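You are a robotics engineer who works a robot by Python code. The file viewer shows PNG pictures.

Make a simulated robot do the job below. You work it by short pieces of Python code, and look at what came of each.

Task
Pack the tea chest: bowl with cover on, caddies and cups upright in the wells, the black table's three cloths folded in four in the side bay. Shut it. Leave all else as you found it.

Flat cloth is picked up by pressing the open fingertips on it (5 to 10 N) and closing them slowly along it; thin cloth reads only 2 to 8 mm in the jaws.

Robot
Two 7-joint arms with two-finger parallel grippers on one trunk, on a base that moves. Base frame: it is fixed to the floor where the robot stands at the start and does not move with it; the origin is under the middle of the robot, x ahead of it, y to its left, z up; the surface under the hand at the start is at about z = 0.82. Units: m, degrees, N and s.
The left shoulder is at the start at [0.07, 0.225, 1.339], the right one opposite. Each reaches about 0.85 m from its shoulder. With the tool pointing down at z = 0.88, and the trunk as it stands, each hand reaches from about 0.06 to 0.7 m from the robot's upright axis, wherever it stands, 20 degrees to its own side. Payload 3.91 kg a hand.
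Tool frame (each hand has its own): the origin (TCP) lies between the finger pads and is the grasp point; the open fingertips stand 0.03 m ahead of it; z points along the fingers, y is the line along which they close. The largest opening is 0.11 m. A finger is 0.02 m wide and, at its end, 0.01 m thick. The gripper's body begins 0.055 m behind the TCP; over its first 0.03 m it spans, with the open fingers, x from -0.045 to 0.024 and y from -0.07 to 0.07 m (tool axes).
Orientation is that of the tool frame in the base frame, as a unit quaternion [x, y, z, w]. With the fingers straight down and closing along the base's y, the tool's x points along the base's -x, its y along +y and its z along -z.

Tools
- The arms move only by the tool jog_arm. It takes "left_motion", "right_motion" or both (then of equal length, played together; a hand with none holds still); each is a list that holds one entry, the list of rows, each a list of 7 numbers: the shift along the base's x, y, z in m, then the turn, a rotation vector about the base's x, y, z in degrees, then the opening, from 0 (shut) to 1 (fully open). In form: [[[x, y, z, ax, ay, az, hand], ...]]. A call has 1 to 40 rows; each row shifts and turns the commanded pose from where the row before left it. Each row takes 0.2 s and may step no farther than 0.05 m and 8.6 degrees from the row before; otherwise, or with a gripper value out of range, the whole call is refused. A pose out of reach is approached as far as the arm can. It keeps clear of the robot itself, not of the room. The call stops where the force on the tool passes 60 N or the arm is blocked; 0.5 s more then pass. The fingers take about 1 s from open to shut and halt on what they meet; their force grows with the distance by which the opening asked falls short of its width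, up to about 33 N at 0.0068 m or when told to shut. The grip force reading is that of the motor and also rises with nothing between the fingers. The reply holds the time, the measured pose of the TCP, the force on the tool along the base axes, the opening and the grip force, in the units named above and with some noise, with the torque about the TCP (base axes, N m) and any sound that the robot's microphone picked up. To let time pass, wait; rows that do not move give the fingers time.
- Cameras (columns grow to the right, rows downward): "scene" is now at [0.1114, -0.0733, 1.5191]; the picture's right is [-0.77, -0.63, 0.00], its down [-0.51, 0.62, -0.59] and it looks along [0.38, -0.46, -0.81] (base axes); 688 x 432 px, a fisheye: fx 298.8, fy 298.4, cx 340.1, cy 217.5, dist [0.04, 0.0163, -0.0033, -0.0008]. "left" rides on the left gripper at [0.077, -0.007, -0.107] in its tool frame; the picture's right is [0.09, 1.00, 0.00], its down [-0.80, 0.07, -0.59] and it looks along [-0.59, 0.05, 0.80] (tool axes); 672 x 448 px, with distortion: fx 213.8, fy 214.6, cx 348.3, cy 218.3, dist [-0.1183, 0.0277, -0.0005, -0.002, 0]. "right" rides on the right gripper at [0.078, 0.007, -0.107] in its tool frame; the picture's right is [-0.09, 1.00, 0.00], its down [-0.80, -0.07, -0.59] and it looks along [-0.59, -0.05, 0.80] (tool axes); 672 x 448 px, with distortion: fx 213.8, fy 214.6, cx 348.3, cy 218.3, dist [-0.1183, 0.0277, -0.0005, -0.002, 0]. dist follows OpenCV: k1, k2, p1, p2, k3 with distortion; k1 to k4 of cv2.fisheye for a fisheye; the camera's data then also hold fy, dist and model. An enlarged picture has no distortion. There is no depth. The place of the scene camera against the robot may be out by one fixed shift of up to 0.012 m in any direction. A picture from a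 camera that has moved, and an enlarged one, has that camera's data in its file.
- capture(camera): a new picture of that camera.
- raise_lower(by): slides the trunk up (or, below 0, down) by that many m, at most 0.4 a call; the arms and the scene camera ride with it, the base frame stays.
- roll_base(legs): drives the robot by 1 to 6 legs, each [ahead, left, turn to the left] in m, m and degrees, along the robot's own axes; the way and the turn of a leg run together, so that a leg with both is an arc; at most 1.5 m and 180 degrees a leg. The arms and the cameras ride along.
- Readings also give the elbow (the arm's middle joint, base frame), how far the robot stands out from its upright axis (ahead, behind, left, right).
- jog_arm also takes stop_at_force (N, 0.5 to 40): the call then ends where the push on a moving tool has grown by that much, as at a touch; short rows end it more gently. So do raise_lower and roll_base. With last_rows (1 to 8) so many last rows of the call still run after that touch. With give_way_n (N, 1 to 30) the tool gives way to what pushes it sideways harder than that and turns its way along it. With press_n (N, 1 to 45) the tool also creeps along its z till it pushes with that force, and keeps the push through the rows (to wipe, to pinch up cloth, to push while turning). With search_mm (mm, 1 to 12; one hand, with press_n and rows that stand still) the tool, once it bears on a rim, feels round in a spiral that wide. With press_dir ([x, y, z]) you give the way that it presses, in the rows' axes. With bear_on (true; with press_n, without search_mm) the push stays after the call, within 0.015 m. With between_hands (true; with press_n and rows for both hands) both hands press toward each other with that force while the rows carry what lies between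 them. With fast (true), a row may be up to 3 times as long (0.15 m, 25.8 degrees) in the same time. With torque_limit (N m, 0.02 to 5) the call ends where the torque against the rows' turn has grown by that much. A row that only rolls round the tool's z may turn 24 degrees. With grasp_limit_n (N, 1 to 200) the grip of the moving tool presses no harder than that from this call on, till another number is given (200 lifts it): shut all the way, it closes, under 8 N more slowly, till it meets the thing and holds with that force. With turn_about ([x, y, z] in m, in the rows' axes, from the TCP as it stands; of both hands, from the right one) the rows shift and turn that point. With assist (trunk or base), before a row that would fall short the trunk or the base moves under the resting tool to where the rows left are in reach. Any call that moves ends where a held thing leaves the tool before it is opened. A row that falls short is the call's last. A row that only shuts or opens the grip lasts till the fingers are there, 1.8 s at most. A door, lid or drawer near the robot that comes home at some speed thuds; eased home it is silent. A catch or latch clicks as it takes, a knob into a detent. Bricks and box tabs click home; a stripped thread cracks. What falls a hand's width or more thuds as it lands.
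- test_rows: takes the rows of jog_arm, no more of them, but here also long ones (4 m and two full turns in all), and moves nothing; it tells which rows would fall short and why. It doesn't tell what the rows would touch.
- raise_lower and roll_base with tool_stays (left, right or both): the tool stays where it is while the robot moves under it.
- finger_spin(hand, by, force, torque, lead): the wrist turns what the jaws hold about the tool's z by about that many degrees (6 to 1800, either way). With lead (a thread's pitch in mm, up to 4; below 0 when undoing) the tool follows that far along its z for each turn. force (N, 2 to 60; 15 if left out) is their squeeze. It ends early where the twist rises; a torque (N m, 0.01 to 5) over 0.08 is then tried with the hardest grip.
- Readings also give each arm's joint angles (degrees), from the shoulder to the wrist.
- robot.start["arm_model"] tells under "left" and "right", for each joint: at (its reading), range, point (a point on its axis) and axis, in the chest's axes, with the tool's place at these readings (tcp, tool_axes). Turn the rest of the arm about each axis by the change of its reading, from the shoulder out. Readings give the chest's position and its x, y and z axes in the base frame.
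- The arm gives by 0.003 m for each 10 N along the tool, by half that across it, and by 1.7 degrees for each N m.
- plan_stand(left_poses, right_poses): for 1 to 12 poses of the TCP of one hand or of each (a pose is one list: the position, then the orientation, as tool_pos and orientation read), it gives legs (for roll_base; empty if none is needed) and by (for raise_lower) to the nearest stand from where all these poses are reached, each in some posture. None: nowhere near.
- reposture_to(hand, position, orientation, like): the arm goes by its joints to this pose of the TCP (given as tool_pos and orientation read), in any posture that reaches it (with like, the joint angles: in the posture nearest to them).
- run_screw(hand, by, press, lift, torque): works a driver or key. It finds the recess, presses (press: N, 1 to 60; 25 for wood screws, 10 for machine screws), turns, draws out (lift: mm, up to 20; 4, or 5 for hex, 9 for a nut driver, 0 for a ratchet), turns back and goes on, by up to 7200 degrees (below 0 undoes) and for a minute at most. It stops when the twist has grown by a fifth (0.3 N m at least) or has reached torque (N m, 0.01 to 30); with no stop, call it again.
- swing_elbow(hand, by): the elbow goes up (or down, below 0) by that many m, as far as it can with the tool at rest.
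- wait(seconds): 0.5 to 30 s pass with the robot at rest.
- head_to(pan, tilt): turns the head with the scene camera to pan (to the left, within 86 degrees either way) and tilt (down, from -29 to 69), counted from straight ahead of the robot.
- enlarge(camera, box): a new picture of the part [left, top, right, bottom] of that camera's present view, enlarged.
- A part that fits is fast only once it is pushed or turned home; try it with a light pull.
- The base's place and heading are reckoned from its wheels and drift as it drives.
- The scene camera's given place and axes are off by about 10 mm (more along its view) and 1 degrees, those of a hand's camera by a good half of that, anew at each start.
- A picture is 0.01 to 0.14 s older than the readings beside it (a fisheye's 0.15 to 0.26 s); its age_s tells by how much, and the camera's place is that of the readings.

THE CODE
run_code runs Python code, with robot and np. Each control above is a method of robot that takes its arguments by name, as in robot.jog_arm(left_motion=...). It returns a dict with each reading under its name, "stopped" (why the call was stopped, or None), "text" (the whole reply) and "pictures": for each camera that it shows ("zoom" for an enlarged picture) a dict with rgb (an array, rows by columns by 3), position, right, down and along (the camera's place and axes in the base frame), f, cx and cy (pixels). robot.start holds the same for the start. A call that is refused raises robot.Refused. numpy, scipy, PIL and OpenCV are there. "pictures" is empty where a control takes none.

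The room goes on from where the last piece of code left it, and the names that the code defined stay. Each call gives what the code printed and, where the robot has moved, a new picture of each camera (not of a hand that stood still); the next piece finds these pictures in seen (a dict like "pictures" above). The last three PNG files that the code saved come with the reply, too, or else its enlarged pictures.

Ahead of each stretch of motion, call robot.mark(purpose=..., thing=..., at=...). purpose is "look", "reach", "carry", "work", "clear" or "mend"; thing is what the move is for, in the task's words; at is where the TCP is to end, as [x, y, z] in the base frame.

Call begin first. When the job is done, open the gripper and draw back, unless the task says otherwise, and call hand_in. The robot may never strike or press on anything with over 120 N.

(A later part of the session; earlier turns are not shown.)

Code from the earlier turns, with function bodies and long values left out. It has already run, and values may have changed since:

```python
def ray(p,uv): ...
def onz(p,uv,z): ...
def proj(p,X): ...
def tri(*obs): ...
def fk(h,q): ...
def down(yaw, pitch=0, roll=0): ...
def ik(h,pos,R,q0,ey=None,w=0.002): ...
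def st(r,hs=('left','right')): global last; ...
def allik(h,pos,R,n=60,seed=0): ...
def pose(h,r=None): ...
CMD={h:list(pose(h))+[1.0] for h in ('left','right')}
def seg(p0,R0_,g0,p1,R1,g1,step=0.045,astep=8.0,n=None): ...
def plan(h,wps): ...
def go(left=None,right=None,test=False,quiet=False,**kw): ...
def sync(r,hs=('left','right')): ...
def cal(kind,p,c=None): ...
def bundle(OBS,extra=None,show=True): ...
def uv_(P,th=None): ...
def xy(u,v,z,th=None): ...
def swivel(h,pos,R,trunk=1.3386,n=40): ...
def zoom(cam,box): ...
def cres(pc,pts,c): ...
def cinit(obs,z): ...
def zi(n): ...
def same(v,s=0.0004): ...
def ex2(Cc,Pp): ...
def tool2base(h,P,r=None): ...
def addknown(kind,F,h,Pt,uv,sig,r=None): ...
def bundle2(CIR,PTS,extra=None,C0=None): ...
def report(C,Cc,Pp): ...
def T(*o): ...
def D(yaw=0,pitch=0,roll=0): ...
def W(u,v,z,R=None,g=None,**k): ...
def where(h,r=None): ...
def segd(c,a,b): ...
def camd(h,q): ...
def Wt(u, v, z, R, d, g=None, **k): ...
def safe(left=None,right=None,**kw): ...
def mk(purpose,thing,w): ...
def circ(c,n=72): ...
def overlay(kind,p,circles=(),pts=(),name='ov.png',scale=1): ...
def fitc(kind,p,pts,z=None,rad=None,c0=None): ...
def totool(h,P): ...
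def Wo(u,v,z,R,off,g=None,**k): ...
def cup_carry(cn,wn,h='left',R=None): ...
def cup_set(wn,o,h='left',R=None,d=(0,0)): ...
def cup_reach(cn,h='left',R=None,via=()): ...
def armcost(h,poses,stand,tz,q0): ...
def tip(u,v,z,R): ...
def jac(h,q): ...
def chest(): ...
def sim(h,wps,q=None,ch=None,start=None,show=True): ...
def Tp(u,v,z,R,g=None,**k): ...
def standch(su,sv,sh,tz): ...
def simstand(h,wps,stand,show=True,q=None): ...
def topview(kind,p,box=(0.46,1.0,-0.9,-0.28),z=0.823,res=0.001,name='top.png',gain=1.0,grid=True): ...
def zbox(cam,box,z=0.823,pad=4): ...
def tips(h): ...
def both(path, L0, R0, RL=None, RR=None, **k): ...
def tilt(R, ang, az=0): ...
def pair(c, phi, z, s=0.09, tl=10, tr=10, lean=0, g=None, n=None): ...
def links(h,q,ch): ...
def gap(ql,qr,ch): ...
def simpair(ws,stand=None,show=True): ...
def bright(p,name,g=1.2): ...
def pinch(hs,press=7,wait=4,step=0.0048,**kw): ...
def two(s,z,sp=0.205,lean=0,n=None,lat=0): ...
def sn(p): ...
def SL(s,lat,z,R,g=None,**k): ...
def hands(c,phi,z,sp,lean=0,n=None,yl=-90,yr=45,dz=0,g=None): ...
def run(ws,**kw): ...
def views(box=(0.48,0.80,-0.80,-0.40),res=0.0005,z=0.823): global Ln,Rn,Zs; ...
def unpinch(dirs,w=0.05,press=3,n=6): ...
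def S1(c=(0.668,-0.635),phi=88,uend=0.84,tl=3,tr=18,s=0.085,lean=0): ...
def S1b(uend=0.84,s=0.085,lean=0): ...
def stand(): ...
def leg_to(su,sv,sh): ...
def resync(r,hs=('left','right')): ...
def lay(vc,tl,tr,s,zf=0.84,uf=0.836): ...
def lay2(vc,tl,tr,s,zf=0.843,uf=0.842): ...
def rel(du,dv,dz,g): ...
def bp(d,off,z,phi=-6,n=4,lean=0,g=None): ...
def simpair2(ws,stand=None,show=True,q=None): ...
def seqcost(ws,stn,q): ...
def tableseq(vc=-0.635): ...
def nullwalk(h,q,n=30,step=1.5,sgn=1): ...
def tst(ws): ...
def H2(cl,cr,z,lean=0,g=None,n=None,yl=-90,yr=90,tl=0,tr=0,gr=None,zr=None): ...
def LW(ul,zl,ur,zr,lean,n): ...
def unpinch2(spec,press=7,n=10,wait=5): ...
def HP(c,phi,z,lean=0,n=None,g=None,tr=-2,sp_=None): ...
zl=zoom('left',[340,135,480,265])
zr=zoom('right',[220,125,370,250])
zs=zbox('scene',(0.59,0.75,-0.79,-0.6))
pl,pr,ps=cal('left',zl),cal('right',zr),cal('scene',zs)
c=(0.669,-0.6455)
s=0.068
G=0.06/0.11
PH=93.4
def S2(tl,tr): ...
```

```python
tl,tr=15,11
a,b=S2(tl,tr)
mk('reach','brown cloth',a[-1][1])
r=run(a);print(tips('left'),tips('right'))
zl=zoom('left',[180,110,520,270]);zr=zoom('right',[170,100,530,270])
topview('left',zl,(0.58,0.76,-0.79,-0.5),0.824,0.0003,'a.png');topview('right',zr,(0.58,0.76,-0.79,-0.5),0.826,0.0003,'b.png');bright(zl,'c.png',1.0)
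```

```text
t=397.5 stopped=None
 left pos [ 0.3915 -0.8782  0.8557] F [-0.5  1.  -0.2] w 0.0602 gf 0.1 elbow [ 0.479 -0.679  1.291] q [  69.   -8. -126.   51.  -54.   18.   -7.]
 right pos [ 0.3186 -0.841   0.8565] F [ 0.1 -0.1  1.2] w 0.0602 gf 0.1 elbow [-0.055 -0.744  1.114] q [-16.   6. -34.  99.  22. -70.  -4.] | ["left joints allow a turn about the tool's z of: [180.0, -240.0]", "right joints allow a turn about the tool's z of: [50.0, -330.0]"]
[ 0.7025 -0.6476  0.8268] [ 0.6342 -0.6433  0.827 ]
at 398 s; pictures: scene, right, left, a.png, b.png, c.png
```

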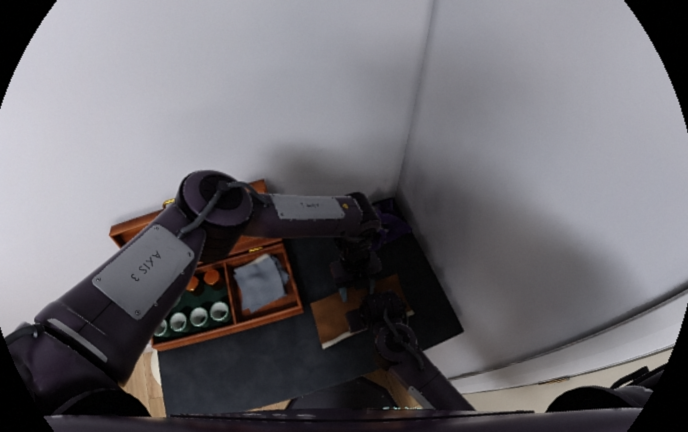

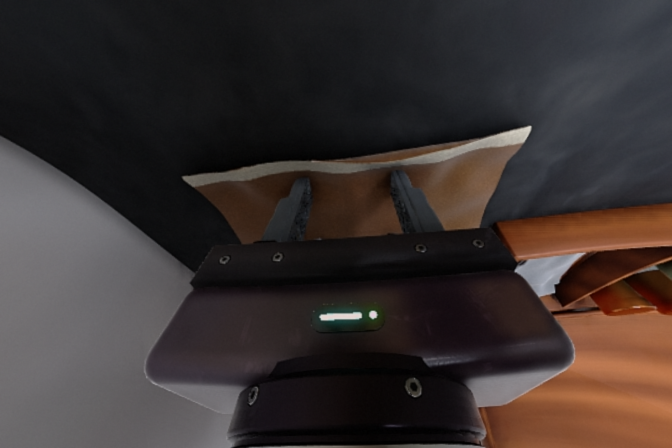

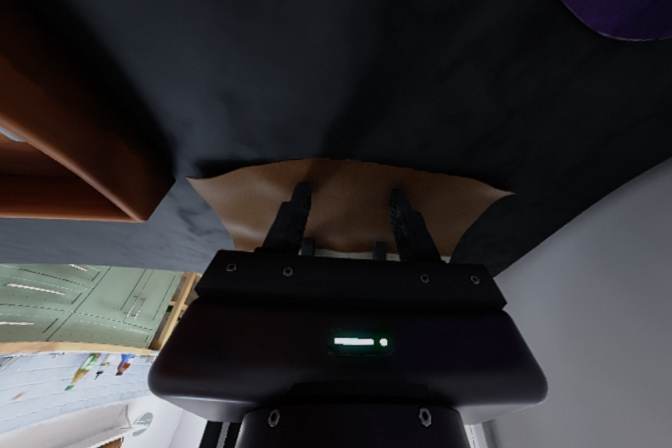

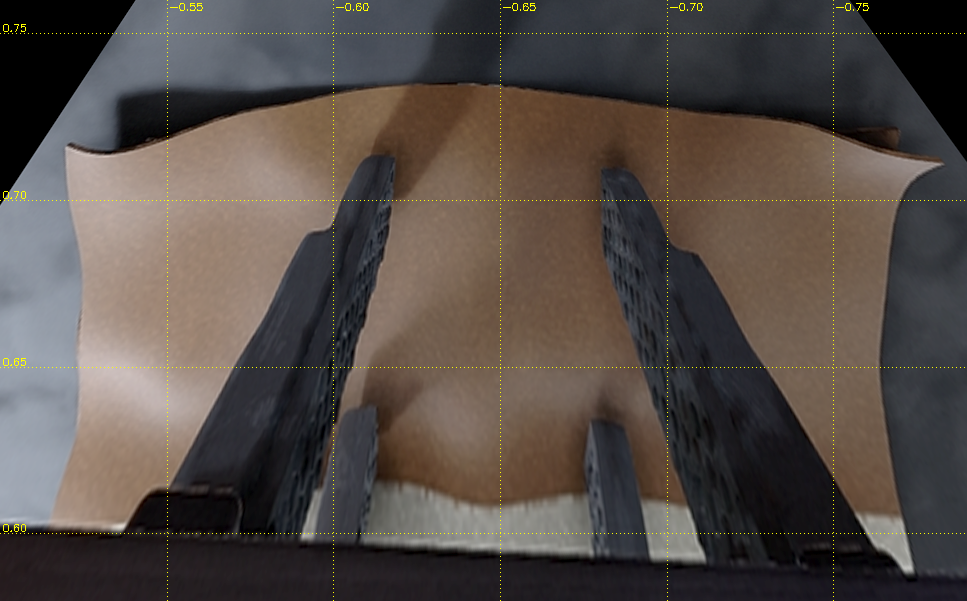

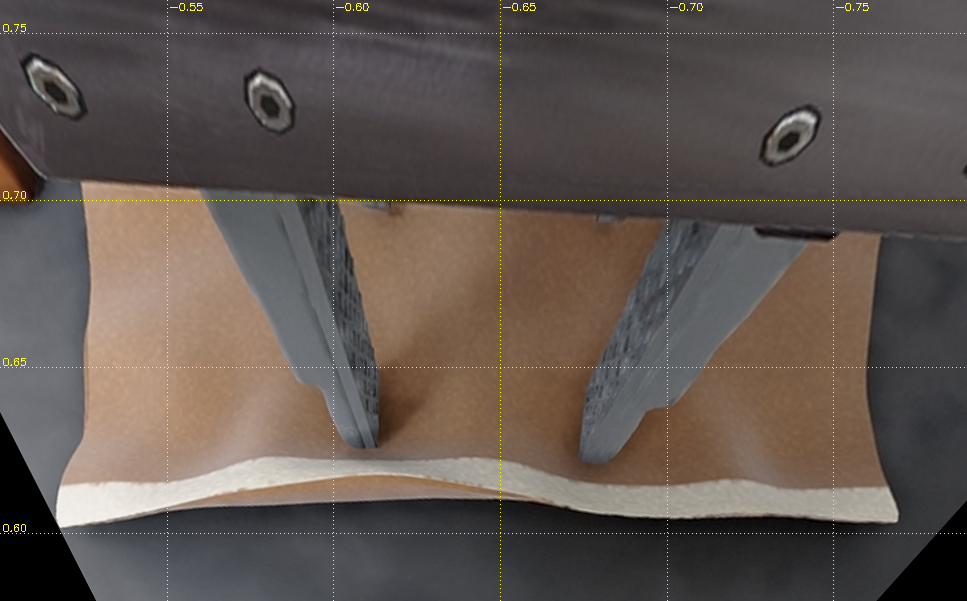

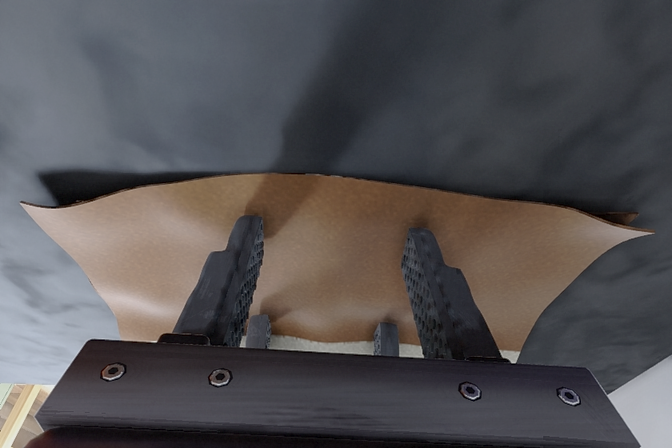

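```python
mk('work','brown cloth',CMD['right'][0])
r=pinch(('left','right'),press=7,wait=4,press_dir=[0,0,-1])
zl=zoom('left',[290,130,410,240]);zr=zoom('right',[290,120,410,230])
```

```text
t=411.1 stopped=None
 left pos [ 0.3904 -0.8793  0.8542] F [-2.4 -1.1  6.4] w 0.0043 gf 20.1 elbow [ 0.477 -0.679  1.289] q [  69.   -8. -126.   50.  -53.   18.   -8.]
 right pos [ 0.3196 -0.8422  0.8532] F [0.7 0.6 9.2] w 0.0065 gf 13.4 elbow [-0.053 -0.742  1.113] q [-16.   6. -34.  98.  22. -70.  -4.] | ["left joints allow a turn about the tool's z of: [180.0, -240.0]", "right joints allow a turn about the tool's z of: [50.0, -330.0]"]
left tips [ 0.7019 -0.6492  0.8252]
right tips [ 0.6358 -0.6441  0.8238]
at 411 s; pictures: scene, right, left, 724_zoom.png, 725_zoom.png
```

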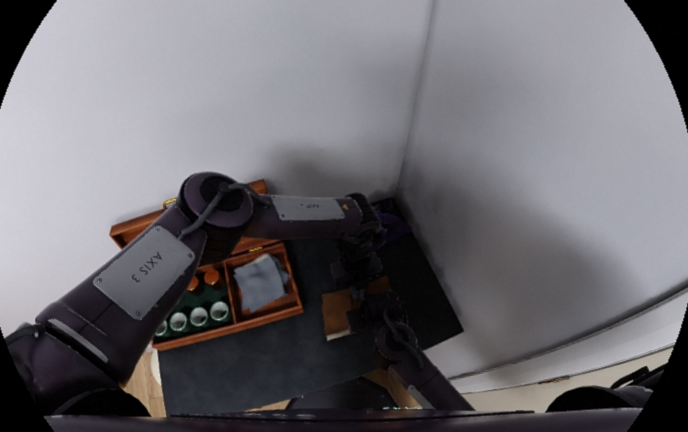

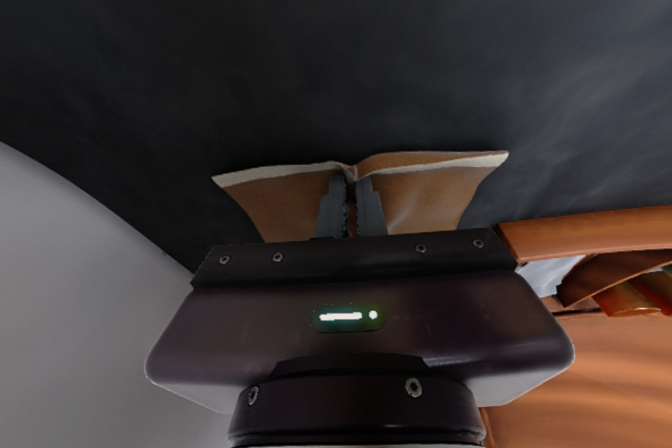

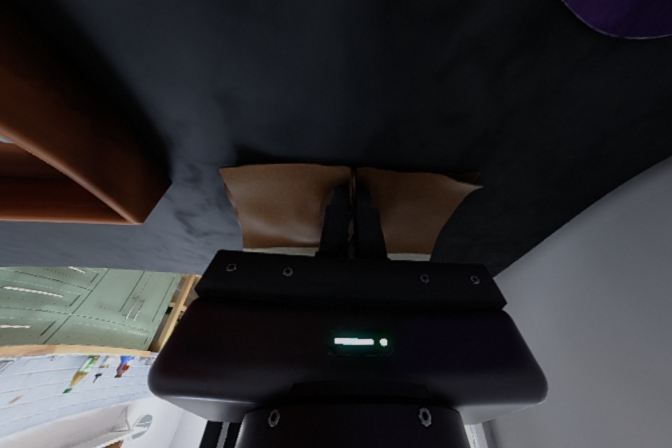

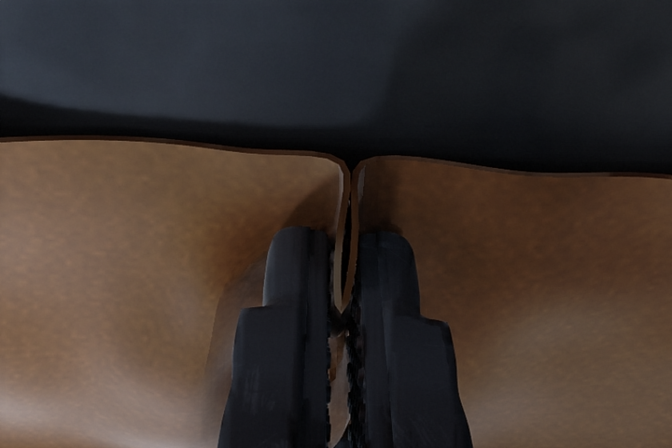

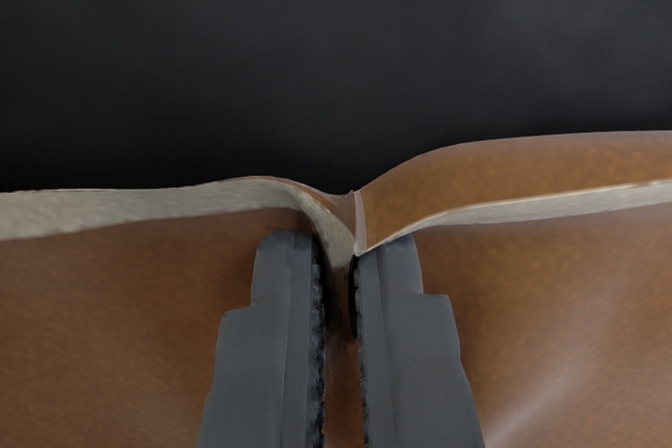

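```python
s=0.067;c=(0.6688,-0.6466)
mk('carry','brown cloth',pair((0.84,-0.41),0,0.85,s,tl,tr)[1])
r=run([pair(c,PH,0.865,s,tl,tr,n=5)])
zl=zoom('left',[230,90,470,270]);zr=zoom('right',[230,90,470,270]);bright(zl,'a.png',1.2);bright(zr,'b.png',1.2)
```

```text
t=412.8 stopped=None
 left pos [ 0.392  -0.8775  0.8916] F [-4.6  1.  -2.2] w 0.0037 gf 32.7 elbow [ 0.5   -0.673  1.313] q [  74.   -4. -122.   60.  -57.   16.   -5.]
 right pos [ 0.3183 -0.8418  0.8914] F [ 3.5 -0.5 -0.4] w 0.0032 gf 33.0 elbow [-0.063 -0.758  1.114] q [-16.  10. -37. 106.  25. -76.  -4.] | ["left joints allow a turn about the tool's z of: [190.0, -210.0]", "right joints allow a turn about the tool's z of: [70.0, -340.0]"]
at 413 s; pictures: scene, right, left, a.png, b.png
```

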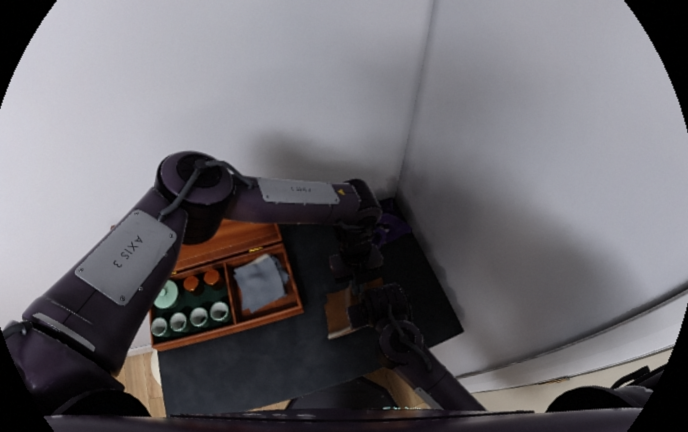

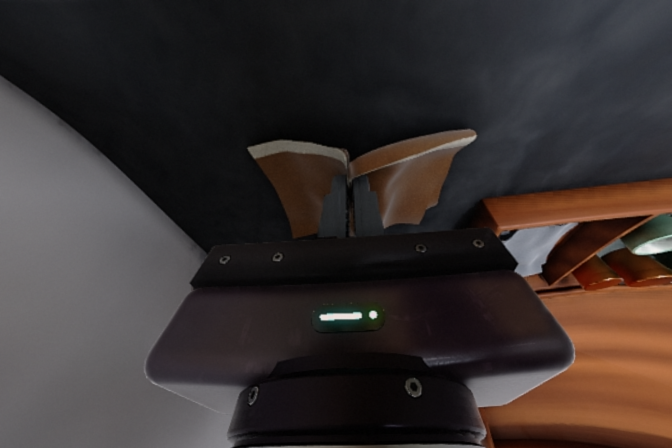

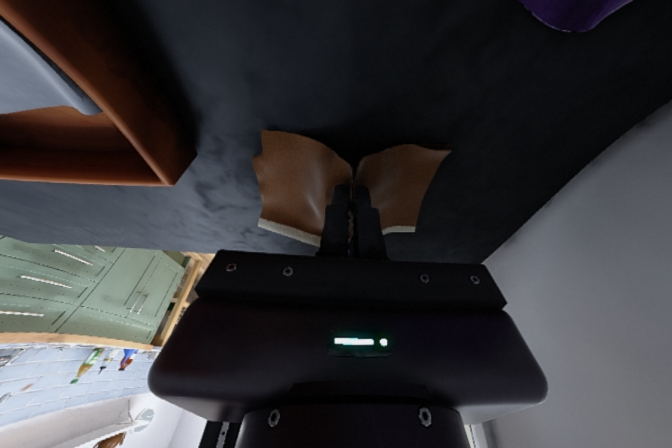

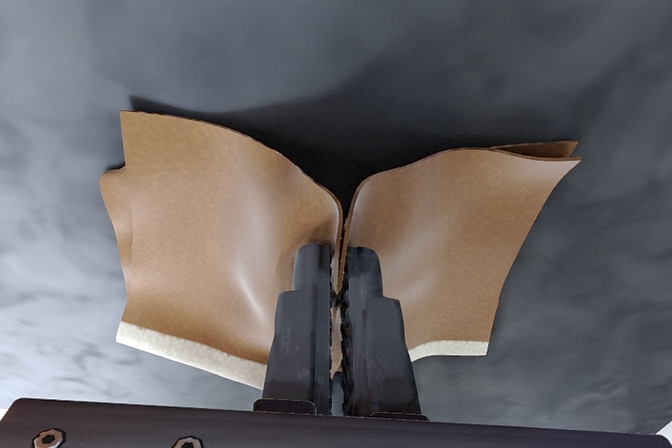

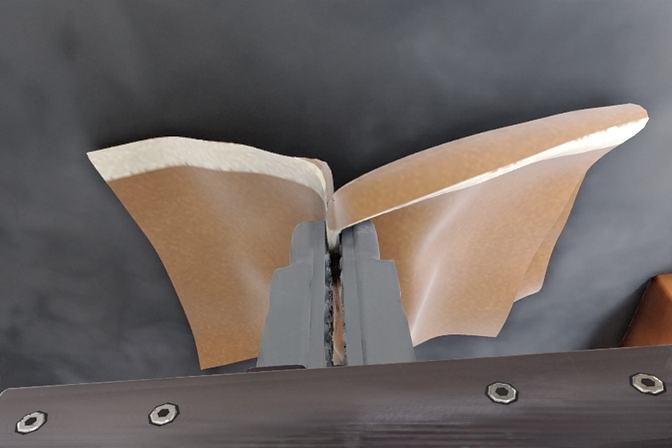

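```python
s=0.066
lift=[pair(c,PH,0.925,s,tl,tr,n=4),pair((0.675,-0.645),70,0.955,s,tl,tr,n=4),pair((0.68,-0.655),45,0.965,s,tl,tr,n=4)]
q1=simpair2(lift);tst(lift)
def bayseq(vc,s,tl,tr,z0=0.848):
    return [pair((0.675,vc),0,0.955,s,tl,tr,n=5),pair((0.70,vc),0,0.94,s,tl,tr,n=2),pair((0.745,vc),0,0.925,s,tl,tr,n=3),pair((0.79,vc),0,0.896,s,tl,tr,n=3),pair((0.824,vc),0,z0+0.018,s,tl,tr,3,n=3),pair((0.842,vc),0,z0,s,tl,tr,5,n=3)]
res=[]
for su in (0.30,0.32,0.34):
  for sv in (-0.42,-0.39,-0.36):
    for sh in (3,-3,-9):
        c_=seqcost(bayseq(-0.408,s,tl,tr),(su,sv,sh,1.406),q1)
        res.append((round(min((c_['j2']+10)/4,(c_['j4']-10)/12,(c_['j6']+115)/6,(c_['cam']-0.065)/0.012),2),(su,sv,sh),c_))
res.sort(key=lambda x:-x[0])
for x in res[:6]: print(x)
```

```text
l [81, 0, -118, 69, -62, 16, -1] cam 0.114 err 0.000 | r [-11, 15, -42, 115, 28, -87, -1] cam 0.080 err 0.000 wall 0.074 elb [0.26, -0.75, 1.12] | gap 0.016
 l [81, 12, -110, 82, -62, 8, 21] cam 0.114 err 0.000 | r [-15, 7, -29, 119, 15, -92, -26] cam 0.078 err 0.000 wall 0.079 elb [0.25, -0.71, 1.11] | gap 0.017
 l [78, 19, -104, 91, -61, -2, 46] cam 0.114 err 0.000 | r [-15, -5, -16, 117, 4, -97, -55] cam 0.080 err 0.000 wall 0.096 elb [0.28, -0.66, 1.11] | gap 0.017
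12 every row is in reach
(-0.3, (0.34, -0.39, 3), {'wall': 0.237, 'cam': 0.096, 'err': 0.0, 'j2': -11.199, 'j4': 60.533, 'j6': -98.155})
(-0.32, (0.34, -0.42, 3), {'wall': 0.201, 'cam': 0.095, 'err': 0.0, 'j2': -11.291, 'j4': 63.655, 'j6': -97.69})
(-0.32, (0.34, -0.36, 3), {'wall': 0.276, 'cam': 0.096, 'err': 0.0, 'j2': -11.282, 'j4': 56.609, 'j6': -98.729})
(-0.36, (0.32, -0.36, 3), {'wall': 0.282, 'cam': 0.096, 'err': 0.0, 'j2': -11.425, 'j4': 49.568, 'j6': -99.708})
(-0.38, (0.32, -0.39, 3), {'wall': 0.245, 'cam': 0.096, 'err': 0.0, 'j2': -11.525, 'j4': 53.936, 'j6': -99.029})
(-0.41, (0.3, -0.36, 3), {'wall': 0.286, 'cam': 0.096, 'err': 0.0, 'j2': -11.649, 'j4': 40.972, 'j6': -100.448})
at 413 s; pictures: scene
```

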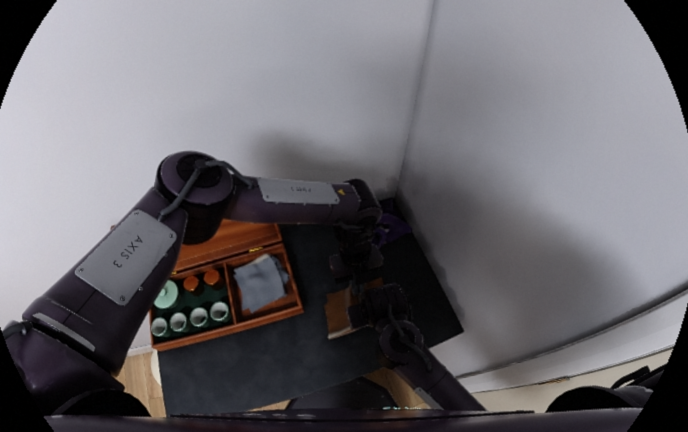

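```python
res=[]
for su in (0.31,0.335):
  for sv in (-0.48,-0.44,-0.40):
    for sh in (8,14,20):
      for tt in ((15,11),(18,8)):
        c_=seqcost(bayseq(-0.408,s,*tt),(su,sv,sh,1.406),q1)
        res.append((round(min((c_['j2']+10)/4,(c_['j4']-10)/12,(c_['j6']+115)/6,(c_['cam']-0.065)/0.012,c_['wall']/0.04),2),(su,sv,sh),tt,c_))
res.sort(key=lambda x:-x[0])
for x in res[:10]: print(x)
```

```text
(0.72, (0.335, -0.48, 20), (18, 8), {'wall': 0.118, 'cam': 0.093, 'err': 0.0, 'j2': -7.114, 'j4': 38.309, 'j6': -96.967})
(0.62, (0.335, -0.44, 14), (18, 8), {'wall': 0.16, 'cam': 0.095, 'err': 0.0, 'j2': -7.521, 'j4': 47.466, 'j6': -97.688})
(0.6, (0.31, -0.48, 20), (18, 8), {'wall': 0.136, 'cam': 0.094, 'err': 0.0, 'j2': -7.583, 'j4': 17.659, 'j6': -98.045})
(0.57, (0.335, -0.48, 14), (18, 8), {'wall': 0.123, 'cam': 0.092, 'err': 0.0, 'j2': -7.722, 'j4': 50.409, 'j6': -97.892})
(0.57, (0.335, -0.44, 20), (18, 8), {'wall': 0.157, 'cam': 0.095, 'err': 0.0, 'j2': -7.7, 'j4': 34.345, 'j6': -96.418})
(0.55, (0.31, -0.44, 20), (18, 8), {'wall': 0.175, 'cam': 0.095, 'err': 0.0, 'j2': -7.8, 'j4': 16.877, 'j6': -97.867})
(0.51, (0.31, -0.44, 14), (18, 8), {'wall': 0.175, 'cam': 0.095, 'err': 0.0, 'j2': -7.979, 'j4': 34.679, 'j6': -98.785})
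(0.5, (0.335, -0.4, 8), (18, 8), {'wall': 0.206, 'cam': 0.095, 'err': 0.0, 'j2': -8.007, 'j4': 53.562, 'j6': -98.693})
(0.5, (0.335, -0.4, 14), (18, 8), {'wall': 0.205, 'cam': 0.095, 'err': 0.0, 'j2': -7.996, 'j4': 42.794, 'j6': -97.471})
(0.49, (0.31, -0.4, 14), (18, 8), {'wall': 0.219, 'cam': 0.096, 'err': 0.0, 'j2': -8.038, 'j4': 27.643, 'j6': -98.911})
at 413 s; pictures: none, as the robot has not moved
```

```python
lift=[pair(c,PH,0.925,s,tl,tr,n=4),pair((0.668,-0.645),70,0.955,s,tl,tr,n=4),pair((0.66,-0.645),48,0.968,s,tl+1,tr-1,n=4)]
simpair2(lift)
if tst(lift):
    r=run(lift);print(tips('left'),tips('right'))
    r=robot.roll_base(legs=[leg_to(0.33,-0.425,6)]);st(r);sync(r);print(stand(),tips('left'),tips('right'))
    zl=zoom('left',[250,90,450,270]);zr=zoom('right',[250,80,450,260]);zs=zbox('scene',(0.62,0.9,-0.54,-0.3),z=0.87)
```

```text
l [81, 0, -118, 69, -62, 16, -1] cam 0.114 err 0.000 | r [-11, 15, -42, 115, 28, -87, -1] cam 0.080 err 0.000 wall 0.074 elb [0.26, -0.75, 1.12] | gap 0.016
 l [81, 12, -109, 84, -62, 7, 22] cam 0.114 err 0.000 | r [-16, 8, -29, 120, 16, -92, -26] cam 0.078 err 0.000 wall 0.079 elb [0.25, -0.71, 1.11] | gap 0.017
 l [78, 20, -104, 95, -61, -2, 45] cam 0.114 err 0.000 | r [-18, 0, -20, 121, 6, -97, -49] cam 0.080 err 0.000 wall 0.113 elb [0.25, -0.67, 1.11] | gap 0.017
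12 every row is in reach
t=415.8 stopped=None
 left pos [ 0.388  -0.8401  0.9938] F [-4.7 -0.6 -1.9] w 0.0037 gf 33.1 elbow [ 0.585 -0.576  1.339] q [  77.   22. -104.   96.  -61.   -2.   45.]
 right pos [ 0.3103 -0.8658  0.9942] F [ 1.8 -1.   0.5] w 0.0032 gf 33.1 elbow [-0.043 -0.719  1.116] q [-18.   0. -21. 121.   5. -96. -47.] | ["left joints allow a turn about the tool's z of: [240.0, -140.0]", "right joints allow a turn about the tool's z of: [20.0, -90.0]"]
[ 0.6857 -0.6201  0.965 ] [ 0.6349 -0.6658  0.9647]
t=417.8 stopped=None
 left pos [ 0.4948 -0.6501  0.9942] F [-3.8 -2.1 -1.2] w 0.0037 gf 33.1 elbow [ 0.554 -0.325  1.339] q [  77.   21. -104.   96.  -61.   -2.   44.]
 right pos [ 0.4367 -0.7079  0.9939] F [1.3 1.8 0.9] w 0.0030 gf 32.8 elbow [ 0.056 -0.733  1.116] q [-18.   1. -21. 121.   5. -96. -47.] | []
(np.float64(0.3259), np.float64(-0.433), 6.2) [ 0.7106 -0.4053  0.9654] [ 0.6856 -0.469   0.9644]
at 418 s; pictures: scene, right, left, 738_zoom.png, 739_zoom.png, 741_zoom.png
```

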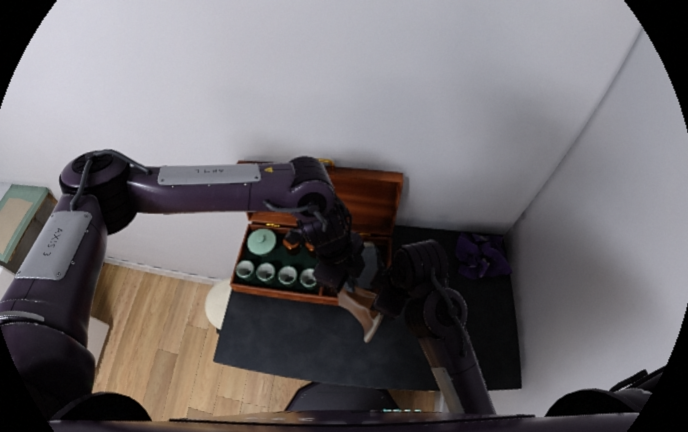

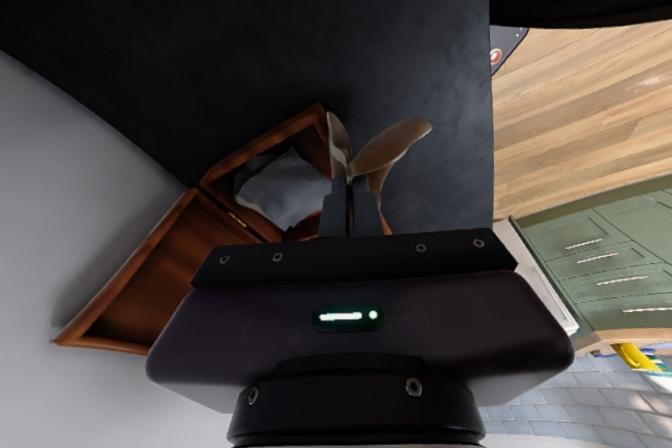

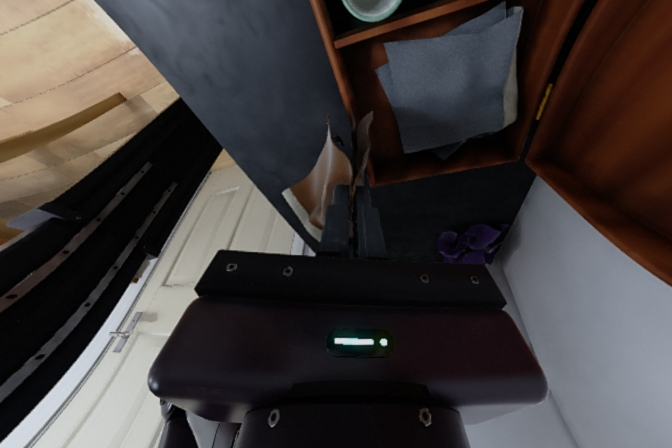

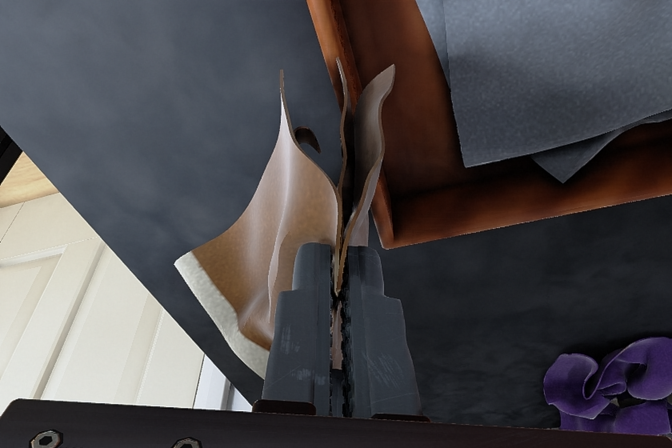

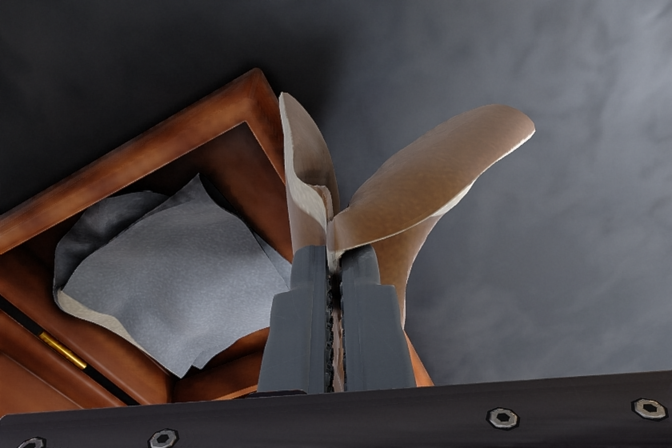

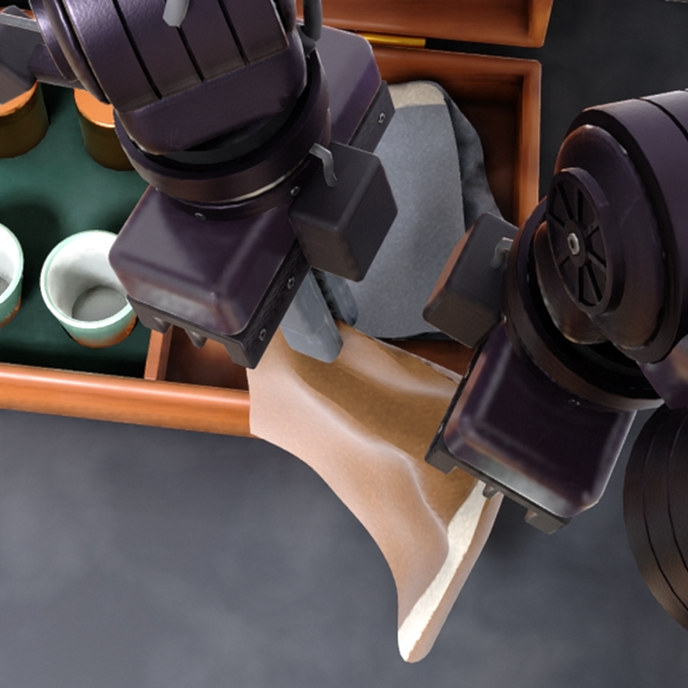

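```python
s=0.0675
def bayseq(vc,s,tl,tr,z0=0.85):
    return [pair((0.678,vc),0,0.96,s,tl,tr,n=5),pair((0.69,vc),0,0.938,s,tl,tr,n=2),pair((0.745,vc),0,0.922,s,tl,tr,n=4),pair((0.788,vc),0,0.896,s,tl,tr,n=3),pair((0.822,vc),0,z0+0.018,s,tl,tr,3,n=3),pair((0.842,vc),0,z0,s,tl,tr,5,n=3)]
for tt in ((16,10),(18,8),(20,6)):
    ws=bayseq(-0.411,s,*tt);print(tt);simpair2(ws);tst(ws)
```

```text
(16, 10)
 l [73, 31, -103, 108, -58, -14, 65] cam 0.114 err 0.000 | r [-17, -5, -19, 117, -3, -99, -64] cam 0.090 err 0.000 wall 0.181 elb [0.35, -0.62, 1.12] | gap 0.018
 l [71, 30, -104, 103, -55, -14, 61] cam 0.114 err 0.000 | r [-15, -5, -18, 113, -3, -96, -65] cam 0.101 err 0.000 wall 0.207 elb [0.36, -0.62, 1.11] | gap 0.018
 l [72, 25, -104, 90, -54, -8, 55] cam 0.114 err 0.000 | r [-6, -9, -13, 102, -4, -94, -68] cam 0.103 err 0.000 wall 0.215 elb [0.4, -0.6, 1.11] | gap 0.018
 l [70, 18, -105, 76, -52, -3, 49] cam 0.114 err 0.000 | r [2, -10, -9, 90, -4, -90, -71] cam 0.106 err 0.000 wall 0.233 elb [0.44, -0.59, 1.11] | gap 0.018
 l [68, 14, -107, 65, -48, -1, 44] cam 0.114 err 0.000 | r [6, -9, -8, 81, -4, -83, -71] cam 0.109 err 0.000 wall 0.238 elb [0.47, -0.59, 1.11] | gap 0.018
 l [66, 10, -108, 57, -45, 1, 41] cam 0.114 err 0.000 | r [9, -9, -7, 74, -4, -77, -72] cam 0.112 err 0.000 wall 0.237 elb [0.48, -0.59, 1.12] | gap 0.018
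20 right hand would fall short: row 14, 15, 16, 17, 18, 19, 20 (row 14: the arm would meet the robot's body; short by 0.017 m and 0.0 degrees; another posture of the arm reaches the last pose; with assist the robot looks for a place from which the rows are in rea
(18, 8)
 l [72, 33, -103, 109, -56, -14, 63] cam 0.114 err 0.000 | r [-15, -2, -22, 117, -3, -100, -61] cam 0.090 err 0.000 wall 0.179 elb [0.36, -0.63, 1.11] | gap 0.018
 l [71, 31, -104, 104, -53, -13, 59] cam 0.114 err 0.000 | r [-14, -3, -20, 112, -3, -97, -62] cam 0.098 err 0.000 wall 0.196 elb [0.37, -0.63, 1.11] | gap 0.018
 l [71, 26, -104, 90, -53, -7, 53] cam 0.114 err 0.000 | r [-5, -7, -15, 101, -3, -95, -66] cam 0.101 err 0.000 wall 0.205 elb [0.41, -0.6, 1.11] | gap 0.018
 l [70, 20, -105, 76, -51, -1, 48] cam 0.114 err 0.000 | r [2, -8, -12, 89, -4, -91, -68] cam 0.104 err 0.000 wall 0.224 elb [0.45, -0.59, 1.11] | gap 0.018
 l [68, 15, -107, 65, -46, 0, 43] cam 0.114 err 0.000 | r [7, -8, -11, 80, -4, -83, -69] cam 0.108 err 0.000 wall 0.231 elb [0.47, -0.59, 1.11] | gap 0.018
 l [66, 12, -108, 58, -43, 2, 40] cam 0.114 err 0.000 | r [10, -7, -10, 74, -4, -78, -69] cam 0.111 err 0.000 wall 0.231 elb [0.49, -0.59, 1.12] | gap 0.018
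20 every row is in reach
(20, 6)
 l [72, 35, -103, 109, -54, -13, 61] cam 0.114 err 0.000 | r [-13, 0, -24, 116, -3, -101, -58] cam 0.089 err 0.000 wall 0.178 elb [0.37, -0.64, 1.11] | gap 0.018
 l [70, 33, -104, 104, -51, -12, 57] cam 0.114 err 0.000 | r [-12, -1, -22, 112, -3, -98, -59] cam 0.095 err 0.000 wall 0.188 elb [0.37, -0.64, 1.11] | gap 0.018
 l [70, 27, -104, 91, -51, -6, 52] cam 0.114 err 0.000 | r [-4, -5, -18, 101, -3, -96, -63] cam 0.098 err 0.000 wall 0.196 elb [0.42, -0.61, 1.11] | gap 0.018
 l [69, 21, -104, 76, -49, 0, 46] cam 0.114 err 0.000 | r [3, -7, -14, 89, -4, -92, -65] cam 0.102 err 0.000 wall 0.216 elb [0.45, -0.6, 1.11] | gap 0.018
 l [67, 16, -106, 66, -45, 2, 42] cam 0.114 err 0.000 | r [8, -6, -13, 80, -4, -84, -66] cam 0.106 err 0.000 wall 0.225 elb [0.48, -0.6, 1.11] | gap 0.018
 l [65, 13, -107, 58, -42, 3, 39] cam 0.114 err 0.000 | r [11, -6, -13, 73, -4, -78, -66] cam 0.110 err 0.000 wall 0.225 elb [0.49, -0.6, 1.12] | gap 0.018
20 every row is in reach
at 418 s; pictures: scene
```

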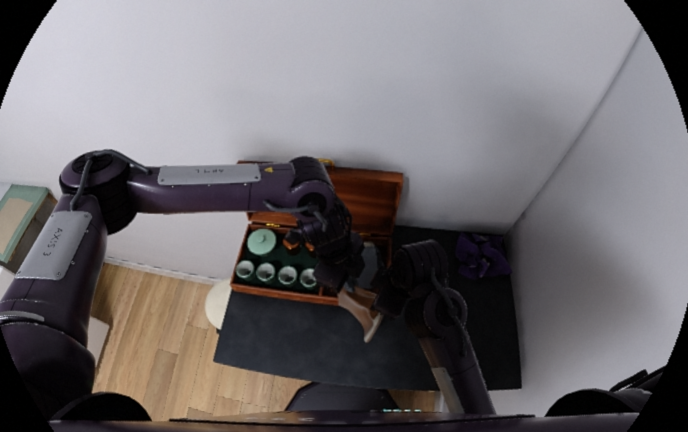

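```python
tl,tr=19,7
ws=bayseq(-0.411,s,tl,tr)
mk('carry','brown cloth',ws[-1][1])
r=run(ws[:3]);print(tips('left'),tips('right'))
zl=zoom('left',[230,70,450,270]);zr=zoom('right',[250,70,470,270]);zs=zbox('scene',(0.64,0.88,-0.52,-0.3),z=0.86);topview('scene',zs,(0.64,0.9,-0.53,-0.3),0.8615,0.0004,'a.png');bright(zl,'b.png',1);bright(zr,'c.png',1)
```

```text
t=421.7 stopped=None
 left pos [ 0.5361 -0.6343  0.9503] F [-2.  -2.7 -0.6] w 0.0037 gf 33.0 elbow [ 0.543 -0.29   1.31 ] q [  70.   28. -104.   92.  -52.   -7.   52.]
 right pos [ 0.5037 -0.7088  0.9518] F [-0.2  2.2  1.2] w 0.0030 gf 33.2 elbow [ 0.132 -0.724  1.107] q [ -5.  -6. -17. 102.  -4. -96. -63.] | ["left joints allow a turn about the tool's z of: [250.0, -140.0]", "right joints allow a turn about the tool's z of: [50.0, -50.0]"]
[ 0.7452 -0.3764  0.922 ] [ 0.7453 -0.4443  0.922 ]
at 422 s; pictures: scene, right, left, a.png, b.png, c.png
```

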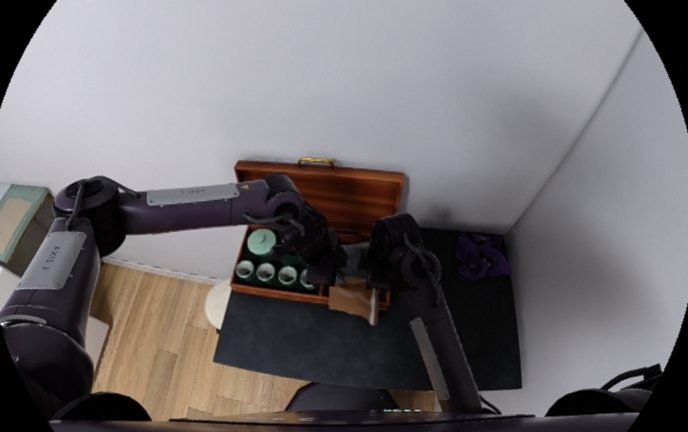

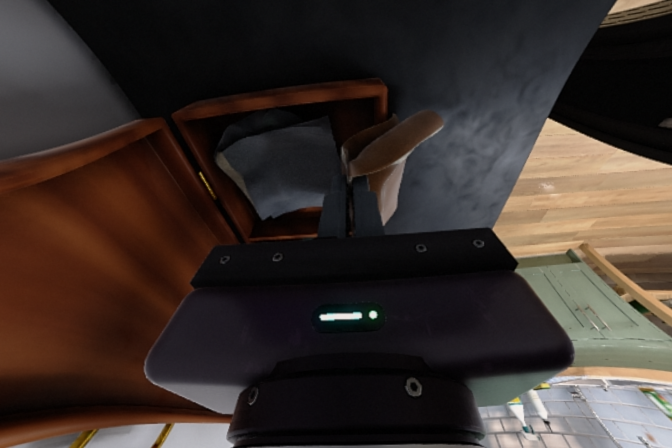

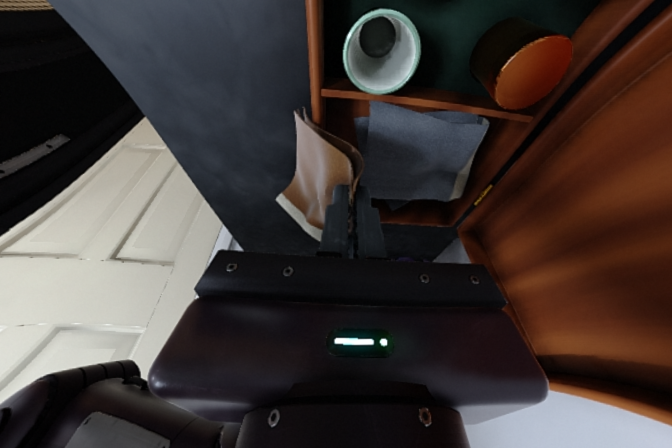

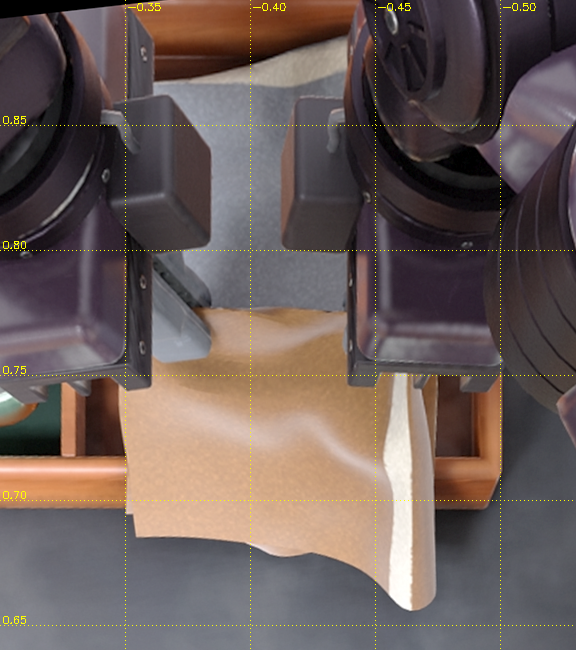

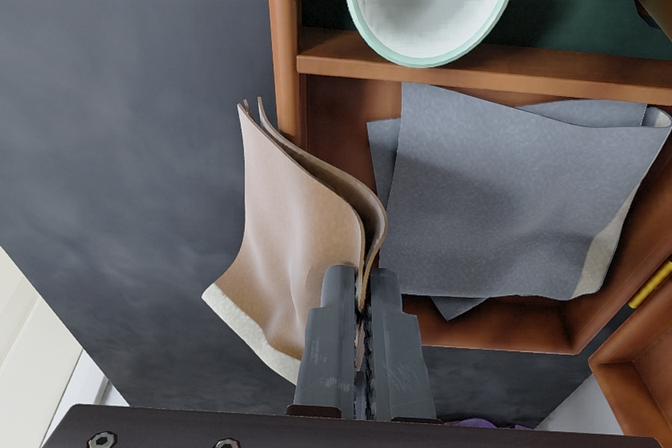

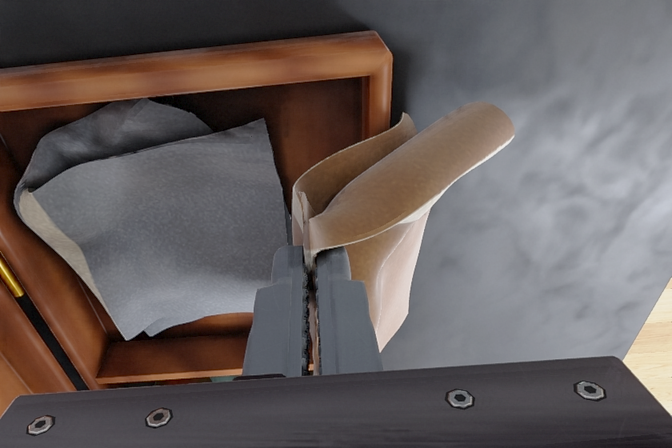

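```python
vc=-0.410
ws=[pair((0.788,vc),0,0.894,s,tl,tr,n=3),pair((0.82,vc),0,0.868,s,tl,tr,2,n=3),pair((0.838,vc),0,0.851,s,tl,tr,3,n=3)]
r=run(ws);print(tips('left'),tips('right'))
zl=zoom('left',[210,70,450,270]);zr=zoom('right',[250,70,490,270]);zs=zbox('scene',(0.69,0.91,-0.52,-0.3),z=0.85)
```

```text
t=424.2 stopped=None
 left pos [ 0.6202 -0.6702  0.8791] F [-3.1 -0.7  2.3] w 0.0037 gf 32.8 elbow [ 0.531 -0.364  1.278] q [  66.   13. -106.   58.  -45.    3.   39.]
 right pos [ 0.5874 -0.7441  0.8804] F [0.1 1.3 1.1] w 0.0030 gf 33.3 elbow [ 0.208 -0.742  1.117] q [ 10.  -7. -11.  74.  -6. -80. -66.] | ["left joints allow a turn about the tool's z of: [240.0, -210.0]", "right joints allow a turn about the tool's z of: [10.0, -250.0]"]
[ 0.838  -0.3756  0.8508] [ 0.8377 -0.443   0.8507]
at 424 s; pictures: scene, right, left, 756_zoom.png, 757_zoom.png, 759_zoom.png
```

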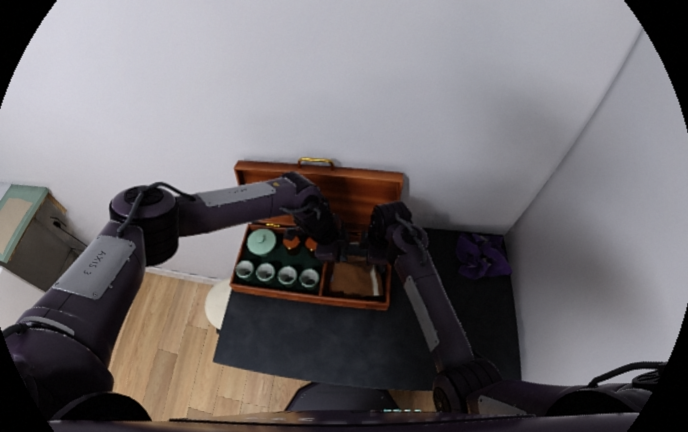

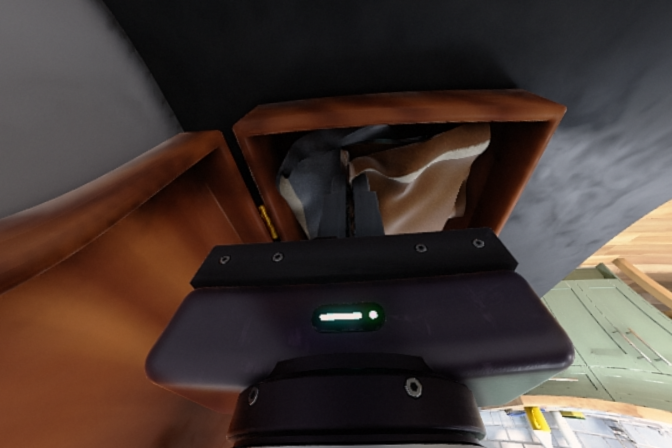

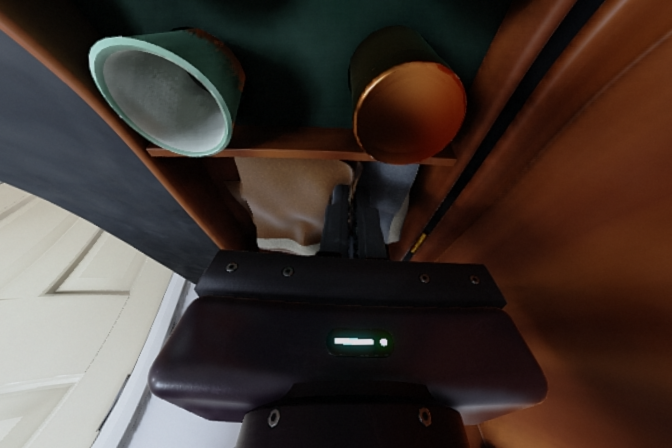

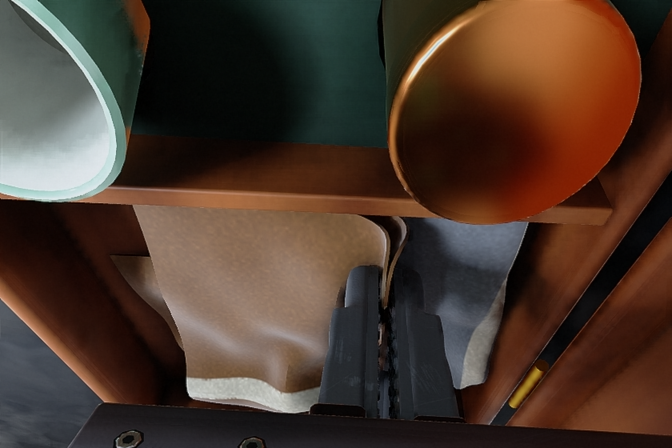

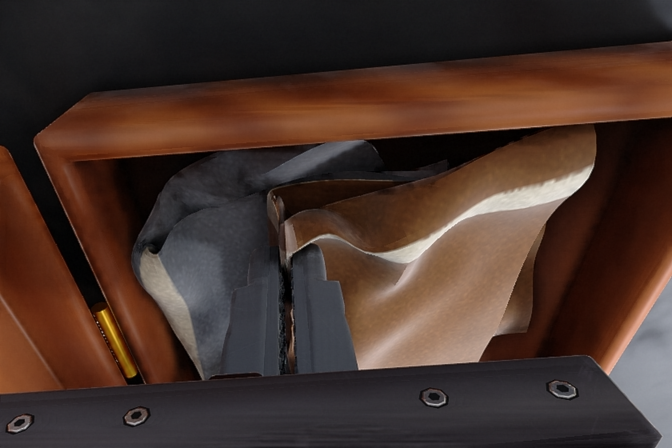

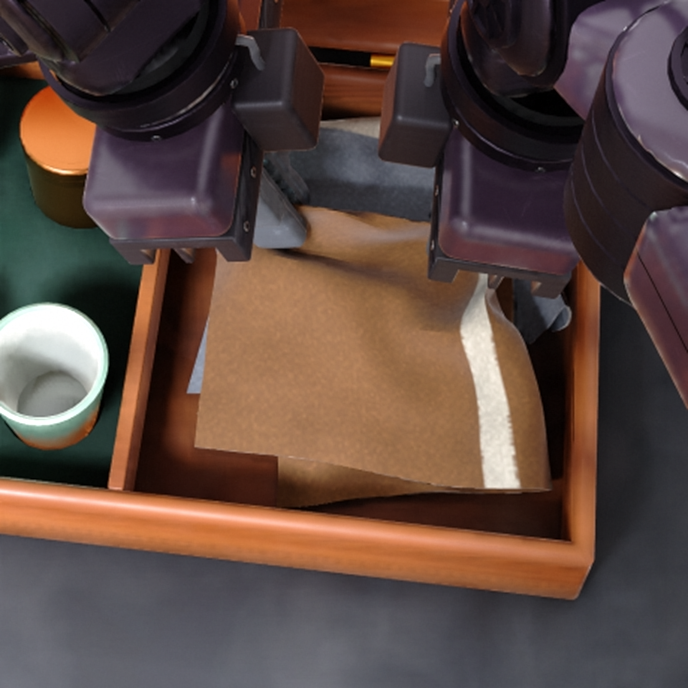

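```python
g=0.028/0.11
ws=[pair((0.845,vc),0,0.846,s,tl,tr,4,n=2),pair((0.858,vc),0,0.847,s,tl,tr,5,g,n=3),pair((0.858,vc),0,0.848,s,tl,tr,5,g,n=1),pair((0.856,vc),0,0.885,s,tl,tr,6,g,n=3),pair((0.825,vc),0,0.935,s+0.02,tl-4,tr-3,6,g,n=3)]
simpair2(ws)
mk('clear','brown cloth',ws[-1][1])
if tst(ws):
    r=run(ws);print(tips('left'),tips('right'))
    zl=zoom('left',[240,80,440,260]);zr=zoom('right',[270,70,470,250]);zs=zbox('scene',(0.69,0.91,-0.52,-0.3),z=0.85)
```

```text
l [65, 11, -106, 55, -44, 4, 38] cam 0.114 err 0.000 | r [12, -7, -11, 72, -6, -78, -66] cam 0.111 err 0.000 wall 0.231 elb [0.5, -0.59, 1.12] | gap 0.018
 l [65, 9, -107, 52, -44, 5, 37] cam 0.114 err 0.000 | r [13, -7, -11, 70, -6, -77, -67] cam 0.111 err 0.000 wall 0.231 elb [0.5, -0.59, 1.12] | gap 0.018
 l [65, 9, -107, 52, -44, 5, 37] cam 0.114 err 0.000 | r [13, -7, -11, 70, -6, -77, -67] cam 0.111 err 0.000 wall 0.231 elb [0.5, -0.59, 1.12] | gap 0.018
 l [69, 14, -105, 62, -46, 1, 40] cam 0.114 err 0.000 | r [11, -7, -11, 78, -6, -83, -66] cam 0.109 err 0.000 wall 0.230 elb [0.5, -0.6, 1.12] | gap 0.018
 l [74, 21, -103, 79, -54, -6, 48] cam 0.114 err 0.000 | r [7, -4, -16, 92, -4, -93, -63] cam 0.103 err 0.000 wall 0.214 elb [0.47, -0.61, 1.11] | gap 0.024
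12 every row is in reach
t=427.8 stopped=None
 left pos [ 0.6094 -0.6571  0.964 ] F [-2.4 -0.6 -0.2] w 0.0285 gf 0.1 elbow [ 0.55  -0.322  1.324] q [  74.   22. -103.   80.  -53.   -7.   49.]
 right pos [ 0.5705 -0.746   0.9646] F [-1.7 -0.3  1.5] w 0.0283 gf 0.2 elbow [ 0.184 -0.751  1.111] q [  6.  -4. -16.  93.  -5. -92. -62.] | ["left joints allow a turn about the tool's z of: [250.0, -180.0]", "right joints allow a turn about the tool's z of: [300.0, -170.0]"]
[ 0.8246 -0.3659  0.9352] [ 0.8247 -0.453   0.9349]
at 428 s; pictures: scene, right, left, 764_zoom.png, 765_zoom.png, 767_zoom.png
```

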